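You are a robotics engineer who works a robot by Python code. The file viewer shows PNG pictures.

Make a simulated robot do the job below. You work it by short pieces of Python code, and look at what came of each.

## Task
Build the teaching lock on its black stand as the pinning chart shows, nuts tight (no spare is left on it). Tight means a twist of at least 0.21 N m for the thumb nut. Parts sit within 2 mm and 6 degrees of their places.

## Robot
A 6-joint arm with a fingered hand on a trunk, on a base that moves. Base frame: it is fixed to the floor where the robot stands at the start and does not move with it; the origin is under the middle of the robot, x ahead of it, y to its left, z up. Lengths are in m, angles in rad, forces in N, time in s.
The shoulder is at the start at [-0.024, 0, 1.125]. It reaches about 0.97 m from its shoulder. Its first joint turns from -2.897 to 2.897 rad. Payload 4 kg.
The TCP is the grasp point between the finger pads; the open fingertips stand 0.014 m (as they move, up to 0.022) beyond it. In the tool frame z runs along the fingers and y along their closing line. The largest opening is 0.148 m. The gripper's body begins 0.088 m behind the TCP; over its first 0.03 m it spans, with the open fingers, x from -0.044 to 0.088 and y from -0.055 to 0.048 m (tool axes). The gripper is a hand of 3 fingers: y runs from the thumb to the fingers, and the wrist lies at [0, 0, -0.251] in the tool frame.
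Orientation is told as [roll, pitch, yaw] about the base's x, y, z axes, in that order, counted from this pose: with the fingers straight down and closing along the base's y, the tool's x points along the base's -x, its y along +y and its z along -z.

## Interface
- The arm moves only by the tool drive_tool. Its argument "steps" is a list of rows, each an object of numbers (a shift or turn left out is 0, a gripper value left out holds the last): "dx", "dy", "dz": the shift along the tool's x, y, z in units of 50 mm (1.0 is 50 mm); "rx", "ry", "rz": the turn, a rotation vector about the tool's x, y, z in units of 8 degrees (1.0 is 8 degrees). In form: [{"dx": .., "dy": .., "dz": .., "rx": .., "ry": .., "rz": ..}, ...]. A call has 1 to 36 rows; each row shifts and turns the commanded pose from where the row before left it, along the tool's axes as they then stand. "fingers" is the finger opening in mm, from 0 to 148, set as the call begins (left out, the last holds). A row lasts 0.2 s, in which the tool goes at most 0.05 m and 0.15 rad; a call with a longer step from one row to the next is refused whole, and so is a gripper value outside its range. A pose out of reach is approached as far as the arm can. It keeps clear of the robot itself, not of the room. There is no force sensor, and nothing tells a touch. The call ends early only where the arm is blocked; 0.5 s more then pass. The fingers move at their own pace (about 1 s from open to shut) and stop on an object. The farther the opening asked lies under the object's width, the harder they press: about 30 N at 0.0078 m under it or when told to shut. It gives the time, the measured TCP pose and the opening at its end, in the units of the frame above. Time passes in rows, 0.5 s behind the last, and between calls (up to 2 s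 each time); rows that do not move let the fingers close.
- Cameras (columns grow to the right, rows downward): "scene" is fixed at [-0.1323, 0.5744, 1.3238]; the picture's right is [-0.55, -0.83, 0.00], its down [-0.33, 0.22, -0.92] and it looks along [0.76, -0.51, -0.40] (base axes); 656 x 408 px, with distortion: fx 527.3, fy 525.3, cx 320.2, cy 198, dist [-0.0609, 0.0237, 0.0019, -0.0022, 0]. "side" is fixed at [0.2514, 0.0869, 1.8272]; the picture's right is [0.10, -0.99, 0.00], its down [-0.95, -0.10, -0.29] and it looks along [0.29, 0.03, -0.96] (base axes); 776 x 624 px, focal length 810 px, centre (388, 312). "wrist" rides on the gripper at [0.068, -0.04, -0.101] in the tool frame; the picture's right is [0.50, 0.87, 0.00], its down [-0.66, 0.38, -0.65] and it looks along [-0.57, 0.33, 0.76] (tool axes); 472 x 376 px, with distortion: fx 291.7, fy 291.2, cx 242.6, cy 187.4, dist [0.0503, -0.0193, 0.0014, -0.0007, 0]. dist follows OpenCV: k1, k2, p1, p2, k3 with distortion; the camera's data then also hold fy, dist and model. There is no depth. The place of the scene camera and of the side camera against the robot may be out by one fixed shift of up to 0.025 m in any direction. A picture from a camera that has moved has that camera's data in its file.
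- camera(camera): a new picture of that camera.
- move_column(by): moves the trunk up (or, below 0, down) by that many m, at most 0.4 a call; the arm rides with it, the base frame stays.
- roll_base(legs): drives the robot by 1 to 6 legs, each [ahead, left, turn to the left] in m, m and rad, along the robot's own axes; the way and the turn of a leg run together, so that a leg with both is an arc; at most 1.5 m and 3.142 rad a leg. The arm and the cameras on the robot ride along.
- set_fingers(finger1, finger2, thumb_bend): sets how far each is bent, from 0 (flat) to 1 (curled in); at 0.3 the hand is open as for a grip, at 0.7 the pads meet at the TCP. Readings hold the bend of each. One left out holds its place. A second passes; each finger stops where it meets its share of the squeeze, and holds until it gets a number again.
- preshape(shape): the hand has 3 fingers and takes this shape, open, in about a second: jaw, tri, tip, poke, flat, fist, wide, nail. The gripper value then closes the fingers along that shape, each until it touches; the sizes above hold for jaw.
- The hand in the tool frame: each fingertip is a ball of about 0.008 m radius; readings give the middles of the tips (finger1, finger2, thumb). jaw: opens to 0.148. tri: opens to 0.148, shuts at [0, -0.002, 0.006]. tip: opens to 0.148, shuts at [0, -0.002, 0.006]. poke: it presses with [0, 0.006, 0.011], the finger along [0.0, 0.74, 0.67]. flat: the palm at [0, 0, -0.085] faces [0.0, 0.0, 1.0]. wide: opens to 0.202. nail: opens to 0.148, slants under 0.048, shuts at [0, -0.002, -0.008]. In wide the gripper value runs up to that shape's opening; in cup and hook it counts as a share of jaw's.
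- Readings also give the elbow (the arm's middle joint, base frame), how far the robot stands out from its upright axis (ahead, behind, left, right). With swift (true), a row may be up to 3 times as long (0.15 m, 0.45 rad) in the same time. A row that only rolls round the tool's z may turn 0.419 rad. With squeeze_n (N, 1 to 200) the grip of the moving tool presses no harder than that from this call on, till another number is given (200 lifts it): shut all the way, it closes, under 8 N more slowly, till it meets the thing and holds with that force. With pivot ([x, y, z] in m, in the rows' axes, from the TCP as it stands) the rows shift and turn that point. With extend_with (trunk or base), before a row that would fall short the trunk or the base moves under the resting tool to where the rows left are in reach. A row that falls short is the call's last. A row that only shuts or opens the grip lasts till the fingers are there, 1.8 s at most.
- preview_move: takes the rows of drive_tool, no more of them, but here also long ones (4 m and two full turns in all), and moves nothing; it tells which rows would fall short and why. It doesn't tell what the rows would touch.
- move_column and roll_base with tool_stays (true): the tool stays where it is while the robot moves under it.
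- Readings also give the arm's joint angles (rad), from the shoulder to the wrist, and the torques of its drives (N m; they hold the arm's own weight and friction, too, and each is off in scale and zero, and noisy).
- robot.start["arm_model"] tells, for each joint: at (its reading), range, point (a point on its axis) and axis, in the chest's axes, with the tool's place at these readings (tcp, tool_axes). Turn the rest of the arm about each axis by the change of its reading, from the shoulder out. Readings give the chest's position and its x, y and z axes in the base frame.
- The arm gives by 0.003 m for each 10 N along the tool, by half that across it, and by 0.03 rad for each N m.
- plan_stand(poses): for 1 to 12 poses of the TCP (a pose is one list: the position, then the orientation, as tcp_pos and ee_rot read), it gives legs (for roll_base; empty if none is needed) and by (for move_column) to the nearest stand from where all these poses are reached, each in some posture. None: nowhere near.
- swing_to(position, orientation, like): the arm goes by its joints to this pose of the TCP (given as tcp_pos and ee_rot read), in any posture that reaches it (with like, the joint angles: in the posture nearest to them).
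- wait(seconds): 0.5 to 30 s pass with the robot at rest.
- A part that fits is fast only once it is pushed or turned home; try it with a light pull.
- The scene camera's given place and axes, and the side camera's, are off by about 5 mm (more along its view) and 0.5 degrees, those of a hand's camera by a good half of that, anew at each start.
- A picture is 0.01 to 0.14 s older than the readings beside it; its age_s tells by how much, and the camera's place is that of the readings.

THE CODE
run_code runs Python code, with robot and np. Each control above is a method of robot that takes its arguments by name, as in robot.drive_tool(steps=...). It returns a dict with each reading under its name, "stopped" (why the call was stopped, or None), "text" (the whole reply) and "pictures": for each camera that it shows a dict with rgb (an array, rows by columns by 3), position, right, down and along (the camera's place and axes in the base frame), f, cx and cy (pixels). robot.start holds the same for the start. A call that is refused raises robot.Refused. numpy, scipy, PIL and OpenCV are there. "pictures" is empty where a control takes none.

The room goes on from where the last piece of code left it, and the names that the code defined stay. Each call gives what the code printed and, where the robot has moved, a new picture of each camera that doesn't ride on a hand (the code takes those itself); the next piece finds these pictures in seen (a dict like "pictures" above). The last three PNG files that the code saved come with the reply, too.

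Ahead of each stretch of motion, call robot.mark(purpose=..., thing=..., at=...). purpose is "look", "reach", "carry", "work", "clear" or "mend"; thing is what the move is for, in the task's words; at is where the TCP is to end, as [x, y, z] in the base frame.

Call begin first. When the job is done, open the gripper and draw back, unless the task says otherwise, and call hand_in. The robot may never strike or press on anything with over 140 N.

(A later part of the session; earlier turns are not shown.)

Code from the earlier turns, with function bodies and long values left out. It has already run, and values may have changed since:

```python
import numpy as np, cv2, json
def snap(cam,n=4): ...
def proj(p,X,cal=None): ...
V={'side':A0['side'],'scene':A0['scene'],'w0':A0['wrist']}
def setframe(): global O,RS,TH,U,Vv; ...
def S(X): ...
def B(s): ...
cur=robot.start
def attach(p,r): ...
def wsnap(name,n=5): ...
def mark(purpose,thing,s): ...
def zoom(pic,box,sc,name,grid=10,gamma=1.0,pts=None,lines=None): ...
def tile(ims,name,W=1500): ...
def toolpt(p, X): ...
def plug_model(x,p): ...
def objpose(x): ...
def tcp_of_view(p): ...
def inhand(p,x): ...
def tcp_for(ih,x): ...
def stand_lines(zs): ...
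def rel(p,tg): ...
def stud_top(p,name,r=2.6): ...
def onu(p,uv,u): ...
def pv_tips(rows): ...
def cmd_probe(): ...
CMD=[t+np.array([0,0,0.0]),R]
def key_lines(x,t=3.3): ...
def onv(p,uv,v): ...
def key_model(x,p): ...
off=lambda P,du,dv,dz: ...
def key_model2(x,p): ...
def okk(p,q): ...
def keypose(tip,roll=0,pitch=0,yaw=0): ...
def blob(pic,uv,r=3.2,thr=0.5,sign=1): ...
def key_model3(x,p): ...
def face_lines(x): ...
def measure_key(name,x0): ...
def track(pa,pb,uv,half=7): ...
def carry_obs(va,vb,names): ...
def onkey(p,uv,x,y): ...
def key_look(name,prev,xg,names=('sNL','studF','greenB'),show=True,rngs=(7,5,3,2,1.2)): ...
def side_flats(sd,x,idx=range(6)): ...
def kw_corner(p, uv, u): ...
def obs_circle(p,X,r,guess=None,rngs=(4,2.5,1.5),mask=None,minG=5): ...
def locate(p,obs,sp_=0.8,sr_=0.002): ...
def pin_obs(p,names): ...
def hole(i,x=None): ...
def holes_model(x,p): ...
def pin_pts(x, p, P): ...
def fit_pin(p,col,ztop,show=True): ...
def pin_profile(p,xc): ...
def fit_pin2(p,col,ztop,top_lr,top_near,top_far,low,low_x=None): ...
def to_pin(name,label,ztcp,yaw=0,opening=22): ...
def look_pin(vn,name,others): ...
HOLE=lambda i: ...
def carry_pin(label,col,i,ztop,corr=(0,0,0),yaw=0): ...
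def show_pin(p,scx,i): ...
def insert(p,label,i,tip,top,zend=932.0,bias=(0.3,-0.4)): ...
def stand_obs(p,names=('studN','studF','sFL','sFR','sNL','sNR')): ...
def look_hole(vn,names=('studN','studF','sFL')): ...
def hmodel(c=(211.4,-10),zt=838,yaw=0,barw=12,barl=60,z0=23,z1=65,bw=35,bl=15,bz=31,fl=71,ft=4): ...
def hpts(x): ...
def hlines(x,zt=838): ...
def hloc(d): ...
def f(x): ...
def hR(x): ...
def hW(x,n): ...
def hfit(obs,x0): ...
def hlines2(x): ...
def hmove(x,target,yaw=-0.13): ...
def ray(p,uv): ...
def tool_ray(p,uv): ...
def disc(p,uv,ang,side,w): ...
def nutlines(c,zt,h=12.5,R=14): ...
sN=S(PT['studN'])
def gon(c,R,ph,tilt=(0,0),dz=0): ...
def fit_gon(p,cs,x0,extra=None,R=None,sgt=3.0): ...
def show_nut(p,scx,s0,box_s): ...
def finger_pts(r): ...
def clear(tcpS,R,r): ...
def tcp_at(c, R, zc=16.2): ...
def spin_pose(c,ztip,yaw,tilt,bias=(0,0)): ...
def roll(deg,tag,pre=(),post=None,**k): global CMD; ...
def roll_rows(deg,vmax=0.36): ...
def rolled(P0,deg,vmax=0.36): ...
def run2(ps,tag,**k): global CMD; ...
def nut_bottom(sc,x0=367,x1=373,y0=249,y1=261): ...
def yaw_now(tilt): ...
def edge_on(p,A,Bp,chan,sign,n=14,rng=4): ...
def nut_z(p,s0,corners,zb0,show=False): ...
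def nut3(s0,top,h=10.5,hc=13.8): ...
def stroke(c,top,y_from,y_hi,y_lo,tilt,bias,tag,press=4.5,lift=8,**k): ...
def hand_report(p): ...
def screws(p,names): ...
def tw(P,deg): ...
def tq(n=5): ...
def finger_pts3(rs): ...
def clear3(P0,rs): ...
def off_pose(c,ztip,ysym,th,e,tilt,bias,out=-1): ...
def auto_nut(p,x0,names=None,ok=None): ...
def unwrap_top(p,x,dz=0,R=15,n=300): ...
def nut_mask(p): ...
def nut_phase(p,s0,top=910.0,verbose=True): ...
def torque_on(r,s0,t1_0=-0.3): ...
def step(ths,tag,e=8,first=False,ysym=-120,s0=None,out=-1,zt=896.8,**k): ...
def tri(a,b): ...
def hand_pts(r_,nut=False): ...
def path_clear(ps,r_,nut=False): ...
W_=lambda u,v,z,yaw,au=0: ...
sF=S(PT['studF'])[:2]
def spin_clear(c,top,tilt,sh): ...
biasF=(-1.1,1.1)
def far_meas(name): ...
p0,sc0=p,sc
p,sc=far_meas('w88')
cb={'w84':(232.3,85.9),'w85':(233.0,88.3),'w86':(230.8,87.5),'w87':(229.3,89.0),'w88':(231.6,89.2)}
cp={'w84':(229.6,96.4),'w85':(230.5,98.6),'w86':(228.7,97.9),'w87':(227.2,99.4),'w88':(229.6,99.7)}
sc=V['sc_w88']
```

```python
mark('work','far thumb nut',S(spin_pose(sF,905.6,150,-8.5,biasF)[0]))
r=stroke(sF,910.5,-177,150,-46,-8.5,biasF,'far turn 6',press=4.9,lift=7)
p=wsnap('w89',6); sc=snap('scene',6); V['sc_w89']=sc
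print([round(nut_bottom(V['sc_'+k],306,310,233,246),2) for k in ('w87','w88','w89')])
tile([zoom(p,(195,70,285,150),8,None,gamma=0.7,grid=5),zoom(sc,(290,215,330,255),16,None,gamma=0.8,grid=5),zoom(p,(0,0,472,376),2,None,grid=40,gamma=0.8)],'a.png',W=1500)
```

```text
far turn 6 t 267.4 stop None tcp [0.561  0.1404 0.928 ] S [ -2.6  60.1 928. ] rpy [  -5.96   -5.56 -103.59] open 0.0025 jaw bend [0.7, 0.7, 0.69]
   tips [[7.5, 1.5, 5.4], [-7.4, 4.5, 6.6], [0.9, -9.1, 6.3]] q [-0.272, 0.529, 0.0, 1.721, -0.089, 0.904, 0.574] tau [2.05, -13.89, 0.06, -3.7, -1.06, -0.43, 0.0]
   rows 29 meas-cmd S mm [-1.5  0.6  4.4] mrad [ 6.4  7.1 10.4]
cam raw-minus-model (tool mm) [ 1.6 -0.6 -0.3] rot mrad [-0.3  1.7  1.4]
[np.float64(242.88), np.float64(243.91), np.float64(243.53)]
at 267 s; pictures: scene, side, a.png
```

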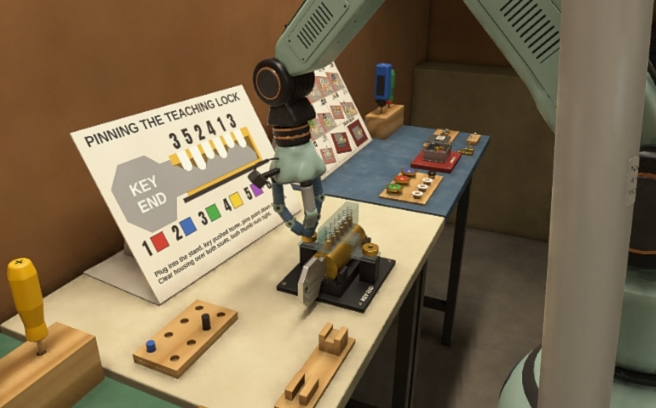

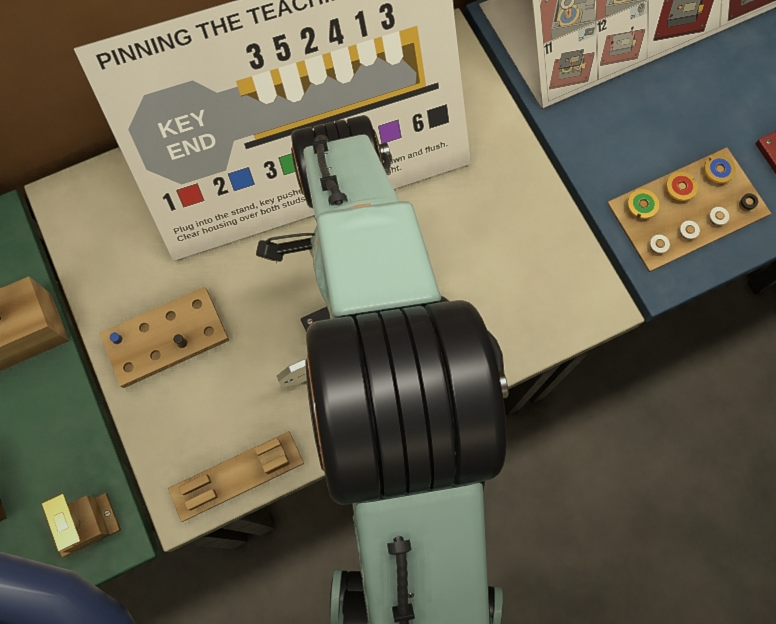

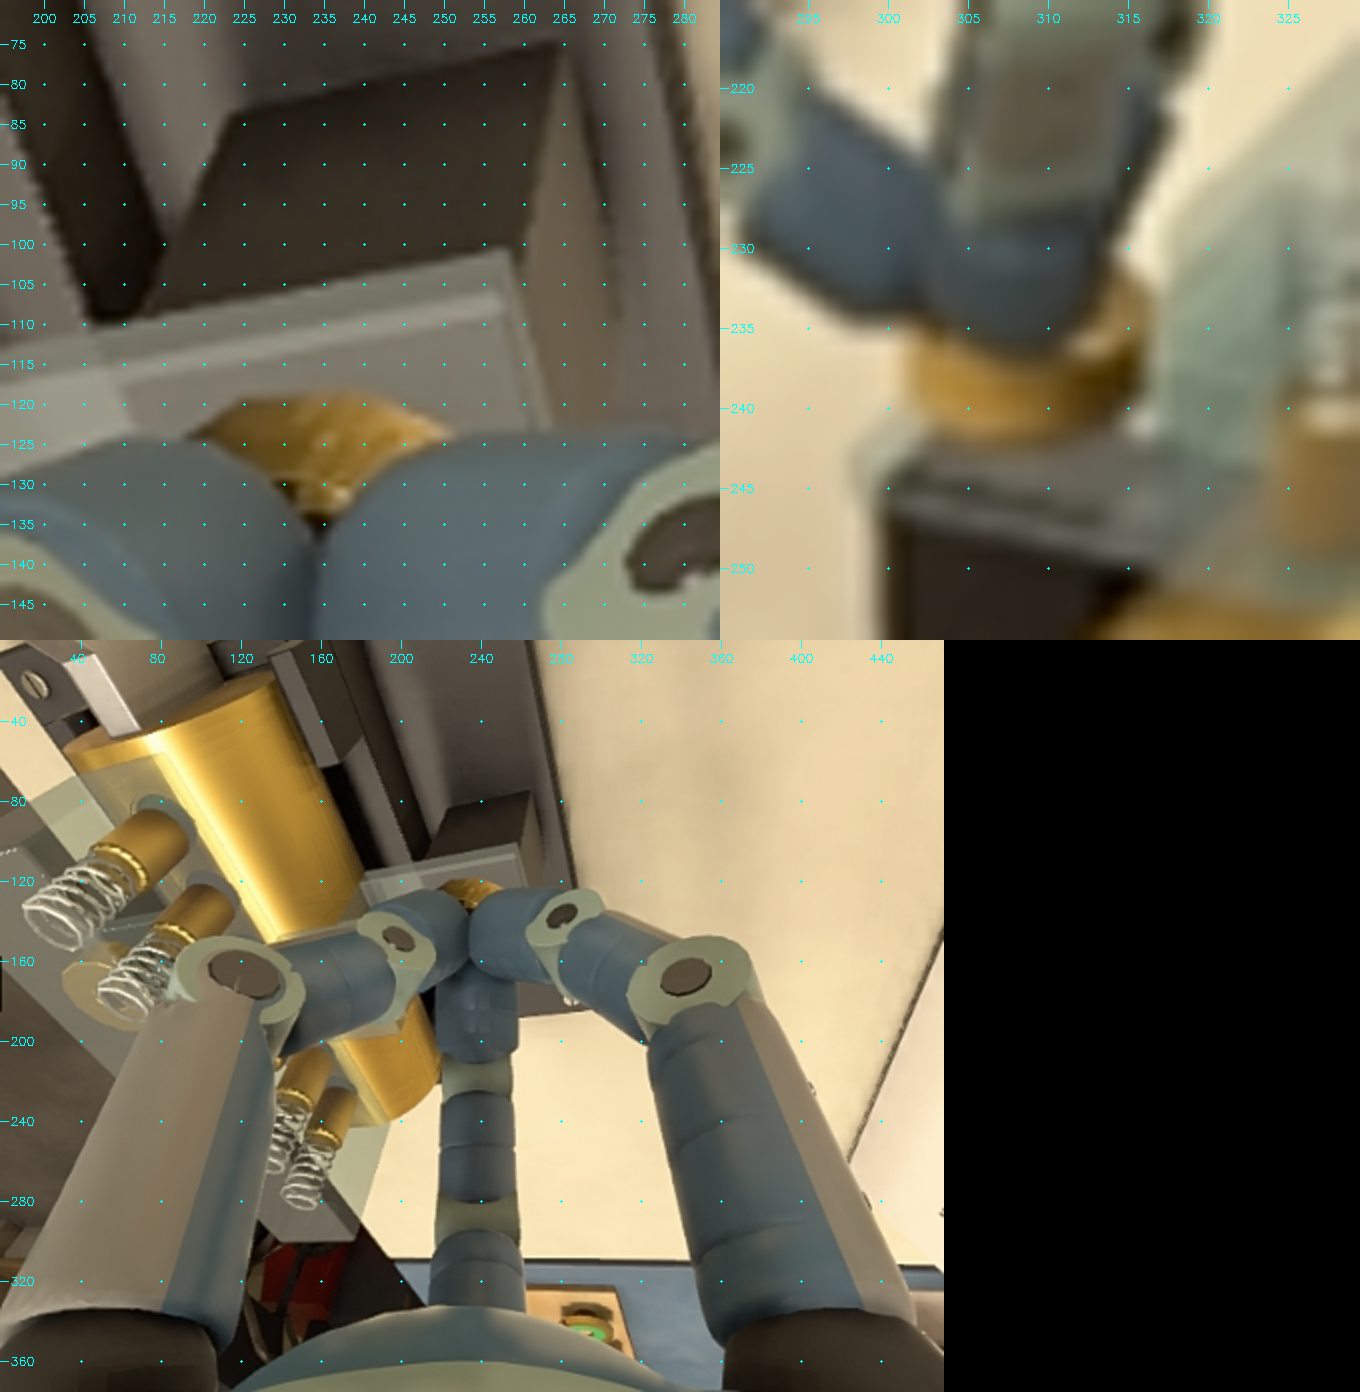

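```python
def cl(P,rs,sh=1.0):
    d=clear3((P[0]-RS@np.array([0,sh,0])/1000,P[1]),rs); return {k:v for k,v in d.items()}
def touch_r(P,s0):
    nutc=(B((s0[0],s0[1],904))-P[0])@P[1]*1000; rs=[]
    for d in (np.array([0.866,0.5]),np.array([-0.866,0.5]),np.array([0,-1.0])):
        b=d@nutc[:2]; rs.append(b+np.sqrt(b*b-nutc[:2]@nutc[:2]+19.2**2))
    return rs
def offp(c,ztip,ysym,th,e,tilt,bias,out=1): return off_pose(c,ztip,ysym,th,e,tilt,bias,out)
for e in (4,5,6,7):
    for th in (16,14,12,10,-14,-18,-22):
        P=offp(sF,897.3,-60,th,e,4,(0,0)); rs=touch_r(P,sF)
        print(e,th,np.round(rs,1),cl(P,rs),'open38',cl(P,(27,)*3)['bridge'],cl(P,(27,)*3)['bar'])
for zt in (917,912,905): print(zt,cl(offp(sF,zt,-60,14,6,4,(0,0)),(27,)*3))
q=dict(p); q.pop('d',None); nut_z(q,sF,[((-15.75,70.5,890.2),(257.8,100.6))],900); hand_report(q)
```

```text
4 16 [14.8 20.9 21.2] {'bridge': (-0.7, 'thdist'), 'bar': (3.2, 'thkn'), 'flange': (1.8, 'f1dist')} open38 (-0.7, 'thdist') (1.0, 'thkn')
4 14 [14.8 20.9 21.1] {'bridge': (0.2, 'thdist'), 'bar': (4.4, 'thkn'), 'flange': (1.9, 'f1dist')} open38 (0.2, 'thdist') (2.3, 'thkn')
4 12 [14.8 20.9 21.1] {'bridge': (1.1, 'thdist'), 'bar': (5.7, 'thkn'), 'flange': (2.0, 'f1dist')} open38 (1.1, 'thdist') (3.6, 'thkn')
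4 10 [14.7 21.  21.1] {'bridge': (2.0, 'thdist'), 'bar': (7.0, 'thkn'), 'flange': (2.0, 'f1dist')} open38 (2.0, 'thdist') (5.0, 'thkn')
4 -14 [14.8 21.1 20.9] {'bridge': (0.0, 'f2dist'), 'bar': (5.3, 'f2kn'), 'flange': (1.9, 'f1dist')} open38 (0.2, 'f2dist') (3.2, 'f2kn')
4 -18 [14.8 21.2 20.9] {'bridge': (-1.9, 'f2dist'), 'bar': (3.0, 'f2kn'), 'flange': (1.8, 'f1dist')} open38 (-1.7, 'f2dist') (0.8, 'f2kn')
4 -22 [14.8 21.2 20.9] {'bridge': (-3.8, 'f2dist'), 'bar': (0.8, 'f2kn'), 'flange': (1.7, 'f1dist')} open38 (-3.6, 'f2dist') (-1.4, 'f2kn')
5 16 [13.8 21.2 21.5] {'bridge': (0.2, 'thdist'), 'bar': (4.0, 'thkn'), 'flange': (1.9, 'f1dist')} open38 (0.1, 'thdist') (1.9, 'thkn')
5 14 [13.8 21.2 21.4] {'bridge': (1.1, 'thdist'), 'bar': (5.2, 'thkn'), 'flange': (2.0, 'f1dist')} open38 (1.0, 'thdist') (3.2, 'thkn')
5 12 [13.8 21.2 21.4] {'bridge': (2.0, 'thdist'), 'bar': (6.5, 'thkn'), 'flange': (2.0, 'f1dist')} open38 (2.0, 'thdist') (4.5, 'thkn')
5 10 [13.8 21.3 21.4] {'bridge': (2.9, 'thdist'), 'bar': (7.8, 'thkn'), 'flange': (2.1, 'f1dist')} open38 (2.9, 'thdist') (5.9, 'thkn')
5 -14 [13.8 21.4 21.2] {'bridge': (0.9, 'f2dist'), 'bar': (6.2, 'f2kn'), 'flange': (2.0, 'f1dist')} open38 (1.0, 'f2dist') (4.1, 'f2kn')
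5 -18 [13.8 21.5 21.2] {'bridge': (-1.0, 'f2dist'), 'bar': (3.8, 'f2kn'), 'flange': (1.9, 'f1dist')} open38 (-0.8, 'f2dist') (1.7, 'f2kn')
5 -22 [13.8 21.5 21.2] {'bridge': (-2.9, 'f2dist'), 'bar': (1.6, 'f2kn'), 'flange': (1.7, 'f1dist')} open38 (-2.7, 'f2dist') (-0.6, 'f2kn')
6 16 [12.8 21.5 21.7] {'bridge': (1.0, 'thdist'), 'bar': (4.8, 'thkn'), 'flange': (2.0, 'f1dist')} open38 (1.0, 'thdist') (2.8, 'thkn')
6 14 [12.8 21.5 21.7] {'bridge': (1.9, 'thdist'), 'bar': (6.1, 'thkn'), 'flange': (2.0, 'f1dist')} open38 (1.9, 'thdist') (4.1, 'thkn')
6 12 [12.8 21.5 21.7] {'bridge': (2.9, 'thdist'), 'bar': (7.4, 'thkn'), 'flange': (2.1, 'f1dist')} open38 (2.8, 'thdist') (5.5, 'thkn')
6 10 [12.8 21.5 21.7] {'bridge': (3.8, 'thdist'), 'bar': (8.7, 'thkn'), 'flange': (2.1, 'f1dist')} open38 (3.8, 'thdist') (6.9, 'thkn')
6 -14 [12.8 21.7 21.5] {'bridge': (1.7, 'f2dist'), 'bar': (7.0, 'f2kn'), 'flange': (2.0, 'f1dist')} open38 (1.9, 'f2dist') (5.1, 'f2kn')
6 -18 [12.8 21.7 21.4] {'bridge': (-0.1, 'f2dist'), 'bar': (4.6, 'f2kn'), 'flange': (1.9, 'f1dist')} open38 (0.0, 'f2dist') (2.6, 'f2kn')
6 -22 [12.8 21.8 21.4] {'bridge': (-2.0, 'f2dist'), 'bar': (2.4, 'f2kn'), 'flange': (1.8, 'f1dist')} open38 (-1.8, 'f2dist') (0.3, 'f2kn')
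7 16 [11.8 21.7 21.9] {'bridge': (1.9, 'thdist'), 'bar': (5.7, 'thkn'), 'flange': (2.0, 'f1dist')} open38 (1.8, 'thdist') (3.8, 'thkn')
7 14 [11.8 21.7 21.9] {'bridge': (2.8, 'thdist'), 'bar': (7.0, 'thkn'), 'flange': (2.1, 'f1dist')} open38 (2.8, 'thdist') (5.1, 'thkn')
7 12 [11.8 21.7 21.9] {'bridge': (3.7, 'thdist'), 'bar': (8.3, 'thkn'), 'flange': (2.1, 'f1dist')} open38 (3.7, 'thdist') (6.4, 'thkn')
7 10 [11.8 21.7 21.9] {'bridge': (4.6, 'thdist'), 'bar': (9.6, 'thkn'), 'flange': (2.2, 'f1dist')} open38 (4.6, 'thdist') (7.8, 'thkn')
7 -14 [11.8 21.9 21.7] {'bridge': (2.6, 'f2dist'), 'bar': (7.9, 'f2kn'), 'flange': (2.1, 'f1dist')} open38 (2.8, 'f2dist') (6.0, 'f2kn')
7 -18 [11.8 21.9 21.7] {'bridge': (0.7, 'f2dist'), 'bar': (5.5, 'f2kn'), 'flange': (2.0, 'f1dist')} open38 (0.9, 'f2dist') (3.5, 'f2kn')
7 -22 [11.8 22.  21.6] {'bridge': (-1.2, 'f2dist'), 'bar': (3.2, 'f2kn'), 'flange': (1.8, 'f1dist')} open38 (-1.0, 'f2dist') (1.1, 'f2kn')
917 {'bridge': (3.6, 'thdist'), 'bar': (12.9, 'thmid'), 'flange': (23.5, 'thdist')}
912 {'bridge': (2.3, 'thdist'), 'bar': (11.3, 'thmid'), 'flange': (18.6, 'thdist')}
905 {'bridge': (1.9, 'thdist'), 'bar': (7.5, 'thkn'), 'flange': (11.8, 'thdist')}
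locate res 0.02 true tcp [ -3.21  62.02 927.36] true-cmd [-2.11  2.5   3.76] rot [ 6.7  7.1 10.3]
nut lower edge z 899.58 phase 5.8 rms 0.42 n 25
tip centre [ -3.31  59.48 909.54] cmd [ -1.09  56.86 905.8 ]
at 267 s; pictures: none, as the robot has not moved
```

```python
bias=(-0.8,0.5)
Pg=offp(sF,897.3,-60,14,6,4,bias)
mark('work','far thumb nut',S(Pg[0]))
r=run2([spin_pose(sF,912.5,-46,-7.5,biasF),offp(sF,917,-60,14,5,5,bias)],'off far top')
r=run2([(CMD[0].copy(),CMD[1].copy())]+[offp(sF,z,-60,14,6,4,bias) for z in (913,905,899.5,897.3)],'round far rim',fingers=38.0,squeeze_n=30)
p=wsnap('w90',6); nut_phase(p,sF)
print('planned nut in tool',(B((sF[0],sF[1],910))-offp(sF,897.3,-60,14,6,4,(0,0))[0])@Pg[1]*1000)
show_nut(p,snap('scene'),sF,(280,195,340,260))
```

```text
off far top t 268.3 stop None tcp [0.5637 0.1418 0.9355] S [ -2.4  63.1 935.5] rpy [  -3.67   -3.44 -104.16] open 0.0041 jaw bend [0.68, 0.67, 0.69]
   tips [[9.6, 8.6, 5.8], [-11.4, 6.5, 6.5], [0.9, -9.1, 6.3]] q [-0.267, 0.487, 0.0, 1.761, -0.073, 0.852, 0.565] tau [-0.42, -17.86, 0.08, -5.48, 0.01, 0.14, -0.02]
   rows 2 meas-cmd S mm [-0.4  0.5  0.4] mrad [-0.3  4.3  3.8]
round far rim t 270.0 stop None tcp [0.5655 0.1413 0.916 ] S [ -1.   64.4 916. ] rpy [  -2.92   -2.64 -104.22] open 0.0377 jaw bend [0.6, 0.6, 0.59]
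   tips [[23.2, 13.5, 5.9], [-24.7, 13.1, 6.2], [0.9, -26.2, 5.9]] q [-0.262, 0.515, 0.0, 1.785, -0.072, 0.782, 0.562] tau [-0.61, -18.8, 0.3, -5.75, -0.03, 0.06, -0.06]
   rows 5 meas-cmd S mm [1.2 1.1 0.5] mrad [1.3 4.7 3.6]
cam raw-minus-model (tool mm) [ 0.  -3.   0.1] rot mrad [-0.  -0.5 -0.2]
phase 5.8  R 14.14 n 103 med 0.34 in tool [-7.6 -3.3  6.5]
planned nut in tool [-5.8232 -3.6056  5.937 ]
at 270 s; pictures: scene, side, a.png
```

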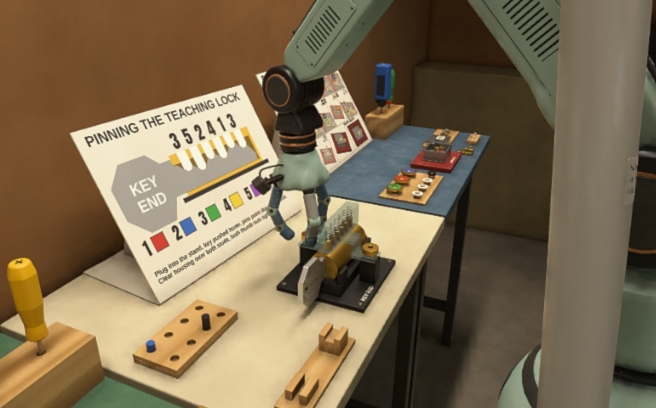

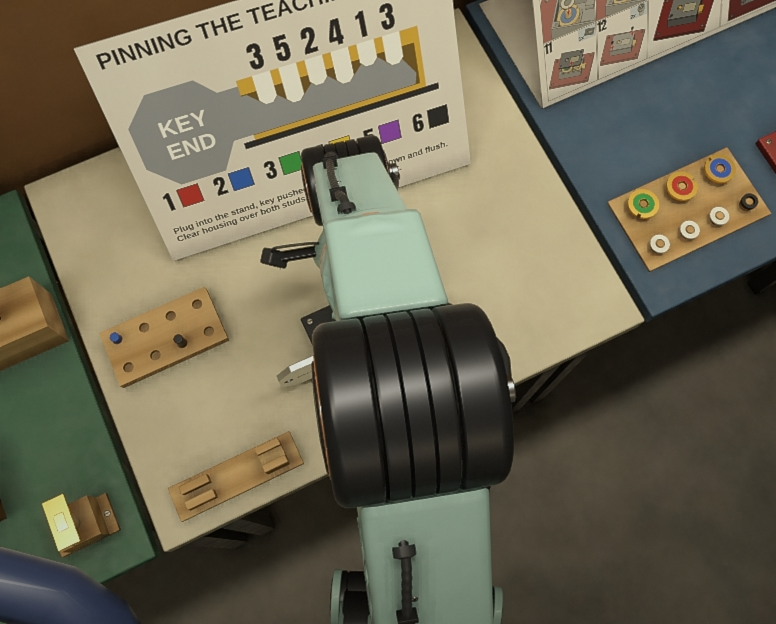

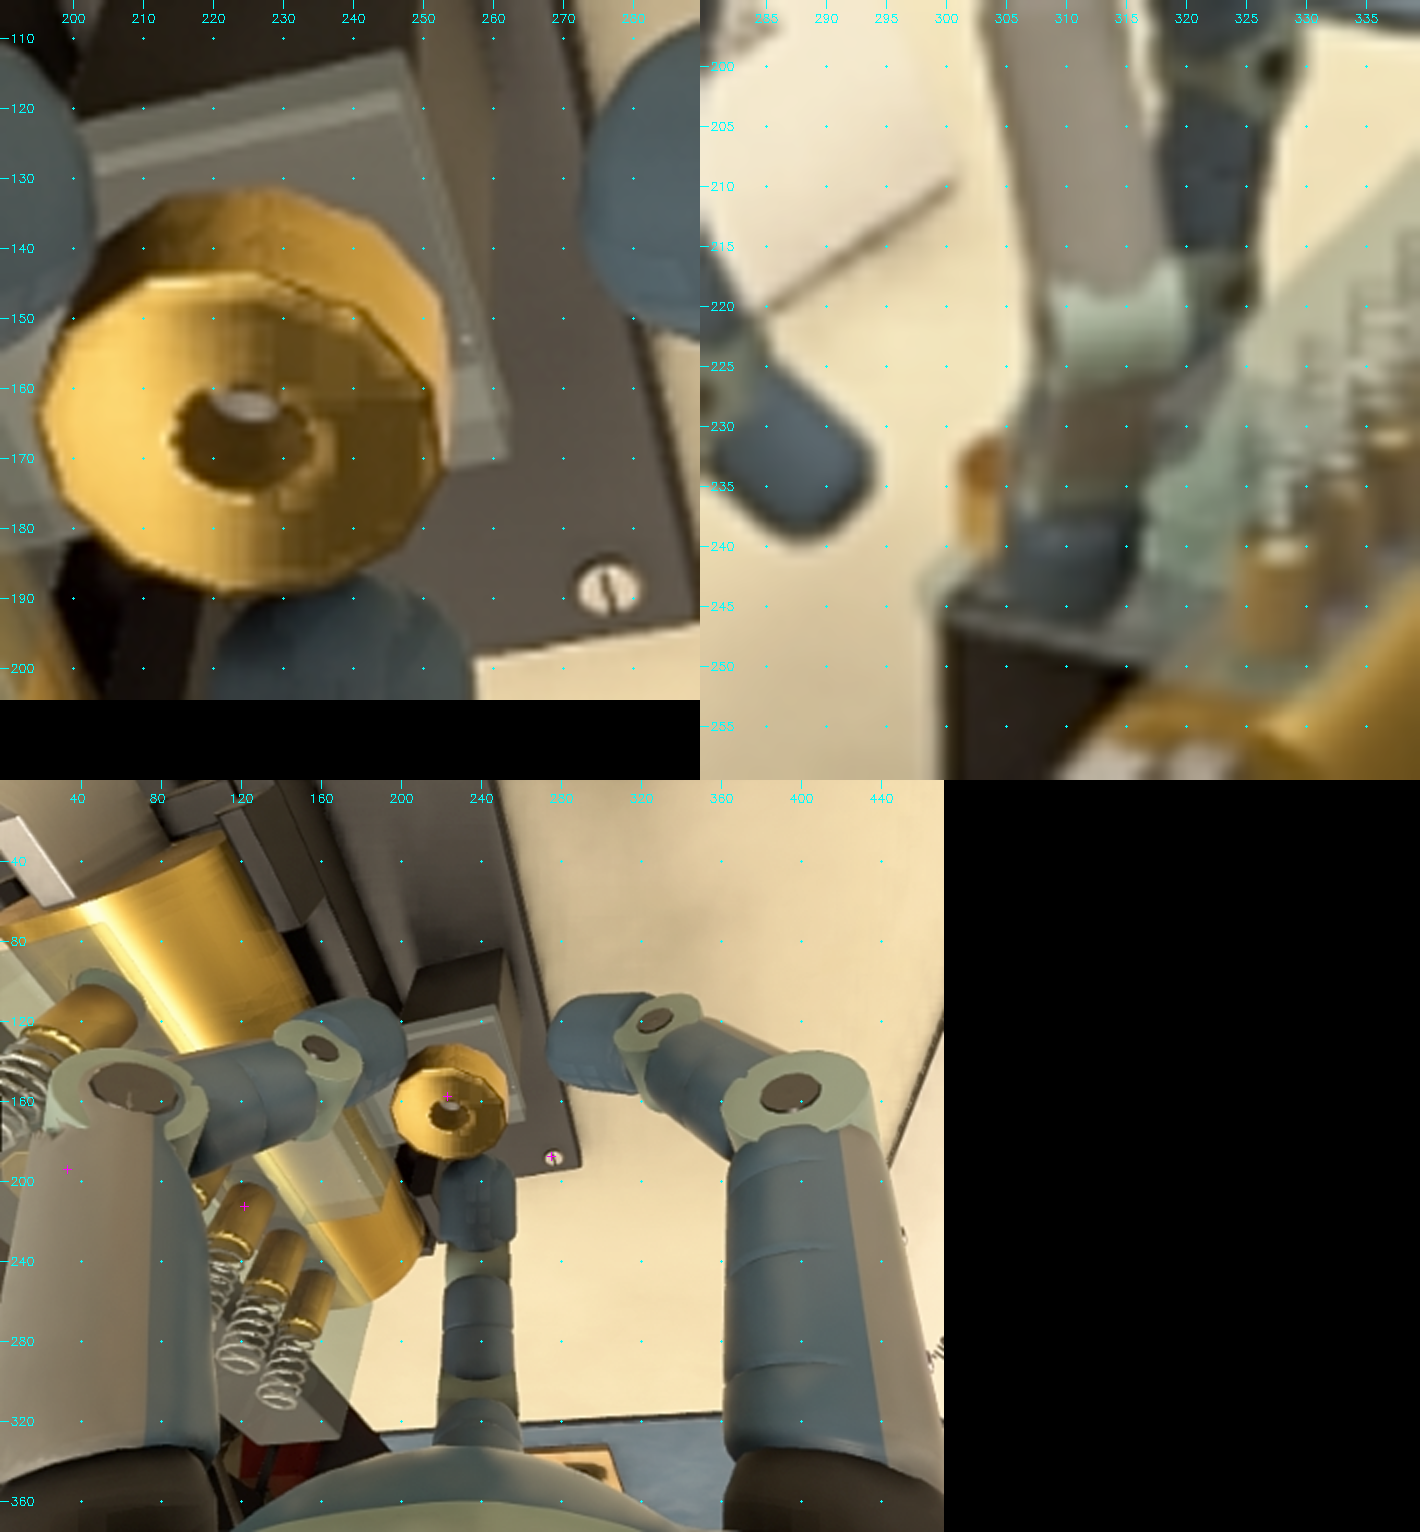

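```python
x0=fit_gon(p,[(226,143.3),(240.3,148.7),(250.6,159.5),(253.4,172),(219.5,189.2),(205,183.7),(211,144.3)],(0,55.7,910,13.75),R=13.75); print(toolpt(p,B(x0[:3])))
bias=(-0.9,-0.4)
def stepF(ths,tag,e,first=False,tilt=4,**k):
    es=[e]*len(ths) if np.isscalar(e) else e
    ps=([(CMD[0].copy(),CMD[1].copy())] if first else [])+[offp(sF,897.0,-60,th,e_,tilt,bias) for th,e_ in zip(ths,es)]
    r=run2(ps,tag,**k); M=torque_on(r,sF,t1_0=-0.7); p=attach(snap('wrist',4),cur); nut_phase(p,sF); return r,M,p
mark('work','far thumb nut',S(offp(sF,897,-60,-20,6,4,bias)[0]))
r,M,p=stepF((11,6,0,-6,-10),'far pinch a',(5.5,5,5,5,5.5),first=True,fingers=21.0,squeeze_n=30)
V['w91']=p
show_nut(p,snap('scene'),sF,(280,195,340,260))
```

```text
nut [ -0.38  56.67 912.1   13.75   5.04  -1.09   1.32] rms 0.64
[-5.7861 -4.722   4.4154]
far pinch a t 272.3 stop None tcp [0.5635 0.1377 0.9142] S [  1.   60.8 914.2] rpy [  -1.55   -3.5  -128.06] open 0.0286 jaw bend [0.69, 0.64, 0.62]
   tips [[12.2, 5.9, 2.4], [-16.0, 12.1, 4.5], [0.8, -20.5, 4.4]] q [-0.257, 0.513, 0.0, 1.792, -0.07, 0.775, 0.974] tau [-2.38, -19.94, 0.18, -6.68, 0.39, -0.32, 0.21]
   rows 6 meas-cmd S mm [ 0.9 -1.2 -1. ] mrad [3.2 4.5 6.8]
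   F [ 2.4 -3. ] tau7 0.21 about the nut 0.19
cam raw-minus-model (tool mm) [-1.2 -1.3 -1.9] rot mrad [ 0.6 -2.6 -0.1]
phase 22.5  R 13.80 n 62 med 0.17 in tool [-5.9 -1.8  4.6]
at 272 s; pictures: scene, side, a.png
```

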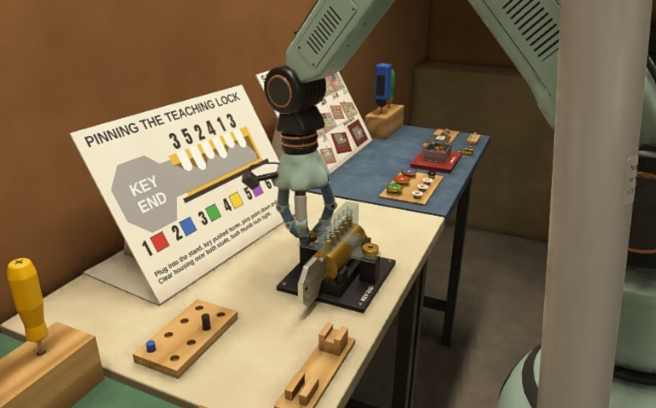

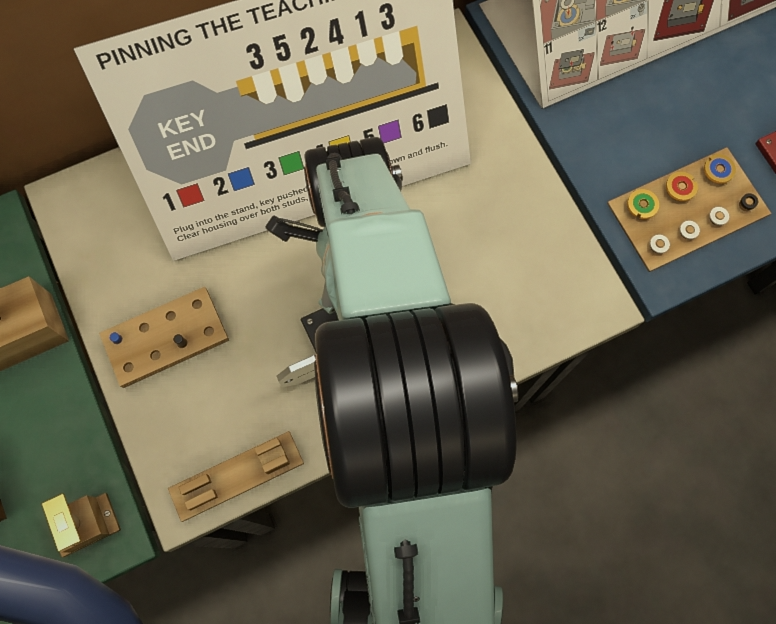

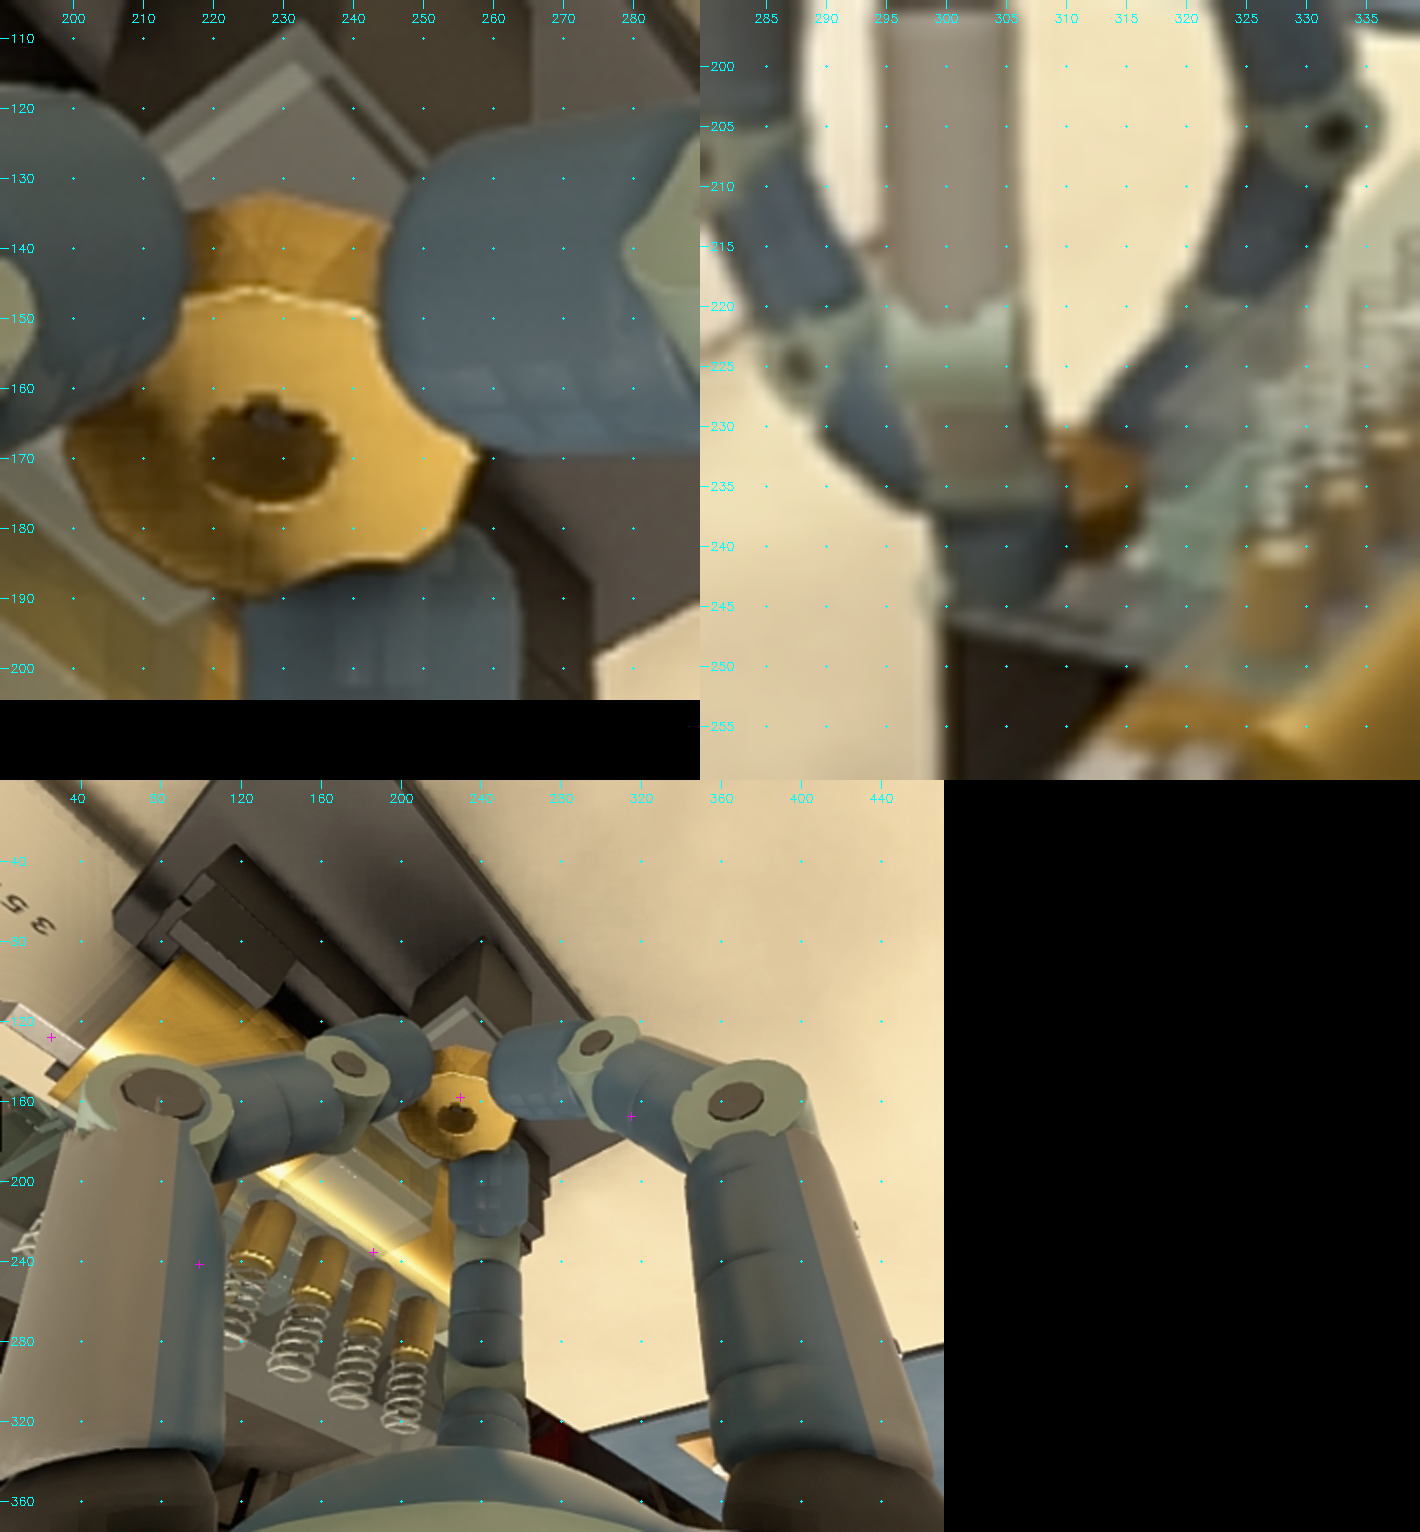

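```python
r,M,p=stepF((-14,-18,-21),'far pinch b',(5.8,6.1,6.3))
V['w92']=p
show_nut(p,snap('scene'),sF,(280,195,340,260))
```

```text
far pinch b t 273.4 stop None tcp [0.5649 0.1368 0.9143] S [  2.5  61.5 914.3] rpy [  -0.86   -4.01 -138.71] open 0.0286 jaw bend [0.7, 0.64, 0.62]
   tips [[10.9, 6.2, 1.7], [-16.0, 12.1, 4.5], [0.8, -20.5, 4.4]] q [-0.257, 0.517, 0.0, 1.785, -0.073, 0.782, 1.161] tau [-1.19, -20.84, -0.06, -7.82, 0.32, -0.78, 0.24]
   rows 3 meas-cmd S mm [ 1.1 -0.9 -0.9] mrad [-1.7  3.8 13.1]
   F [-0.7 -3.2] tau7 0.24 about the nut 0.24
cam raw-minus-model (tool mm) [-0.3 -1.5 -0.5] rot mrad [ 1.7 -0.7  1.1]
phase 14.1  R 13.83 n 63 med 0.15 in tool [-6.5 -2.   4.8]
at 273 s; pictures: scene, side, a.png
```

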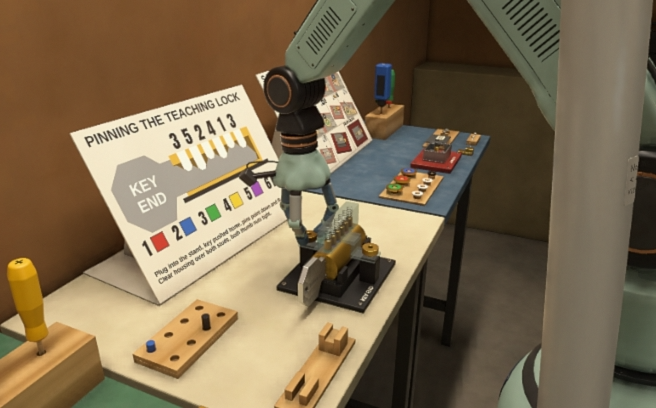

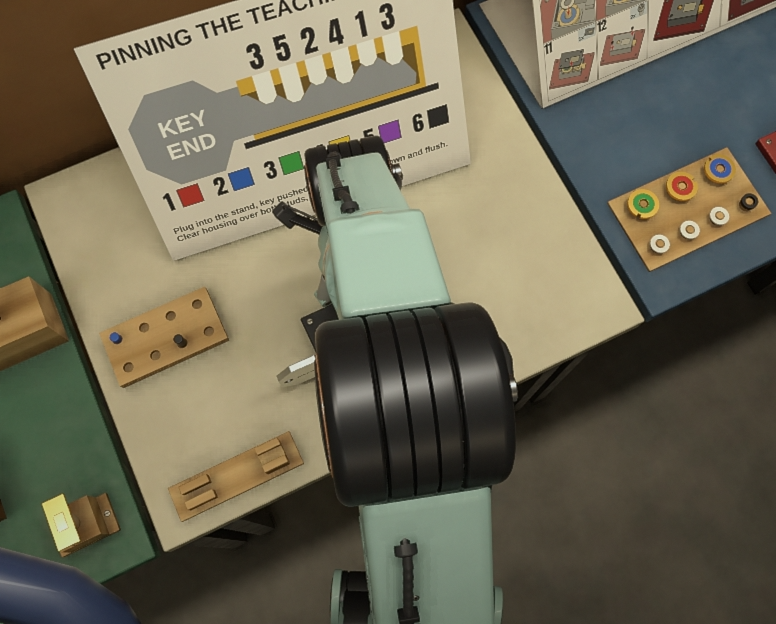

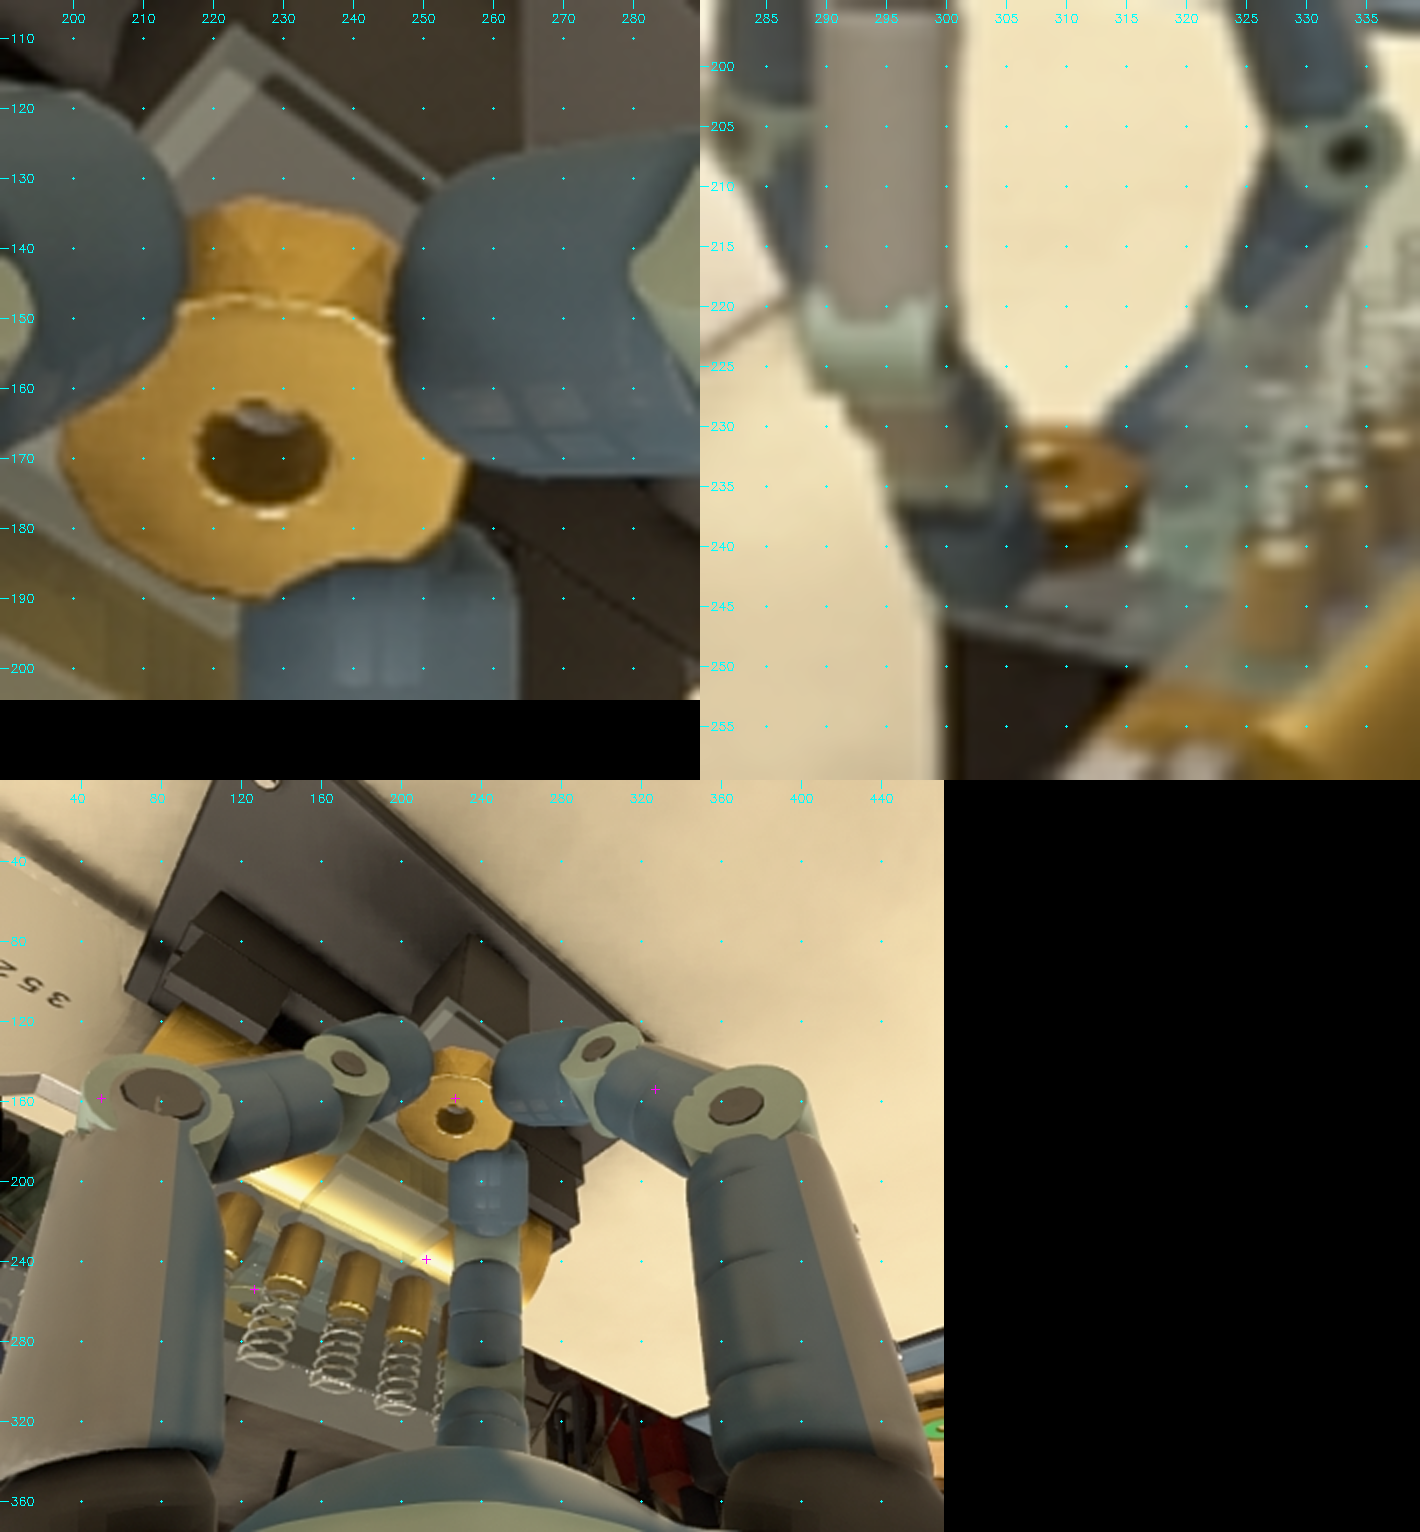

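```python
mark('work','far thumb nut',S(offp(sF,897,-60,-12,5,4,bias)[0]))
r=run2([offp(sF,897.0,-60,th,e_,4,bias) for th,e_ in ((-17,6.3),(-9,6),(-1,5.5),(7,5.2),(13,5))],'far regrip',fingers=36.0)
p=wsnap('w93',4); ph0,tp=nut_phase(p,sF)
if r['stopped'] is None and np.linalg.norm(tp[:2]-[-5.5,-3])<2.5:
    r,M,p2=stepF((10,5,0,-5,-9,-12),'far pinch c',(4.6,4.3,4.3,4.5,4.8,5),first=True,fingers=19.0,squeeze_n=30)
    V['w94']=p2
    tile([zoom(p,(180,105,290,205),7,None,gamma=0.8),zoom(p2,(180,105,290,205),7,None,gamma=0.8),zoom(p2,(0,0,472,376),2,None,grid=40,gamma=0.8)],'a.png',W=1600)
```

```text
far regrip t 274.8 stop None tcp [0.5622 0.1412 0.9161] S [ -2.7  61.5 916.1] rpy [  -2.81   -2.92 -105.08] open 0.033 jaw bend [0.67, 0.62, 0.61]
   tips [[14.2, 8.3, 1.7], [-17.8, 14.0, 4.7], [0.1, -23.2, 4.7]] q [-0.264, 0.513, 0.0, 1.789, -0.077, 0.78, 0.585] tau [-0.25, -18.33, 0.06, -5.83, -0.4, 0.11, 0.05]
   rows 5 meas-cmd S mm [-0.6  0.1  0.9] mrad [-0.9  1.   6.1]
cam raw-minus-model (tool mm) [ 0.3  0.2 -0.9] rot mrad [ 1.5 -0.9 -0.4]
phase 14.8  R 14.12 n 79 med 0.21 in tool [-7.6 -1.8  6.6]
far pinch c t 277.1 stop None tcp [0.5645 0.1403 0.9135] S [ -0.7  63.  913.5] rpy [  -1.26   -3.55 -130.12] open 0.0269 jaw bend [0.71, 0.68, 0.62]
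   tips [[10.3, 1.5, 0.9], [-8.4, 13.9, 2.6], [-0.1, -19.9, 3.3]] q [-0.258, 0.517, 0.0, 1.789, -0.073, 0.775, 1.011] tau [1.28, -20.24, 0.14, -4.54, -0.61, 1.33, 0.07]
   rows 7 meas-cmd S mm [-0.8  1.5 -1.7] mrad [4.  1.7 6. ]
   F [-0.8  6.7] tau7 0.07 about the nut 0.07
cam raw-minus-model (tool mm) [-0.6  1.3 -1. ] rot mrad [ 1.6 -2.  -2.1]
phase 14.8  R 13.75 n 52 med 0.14 in tool [-8.1 -2.6  4.1]
at 277 s; pictures: scene, side, a.png
```

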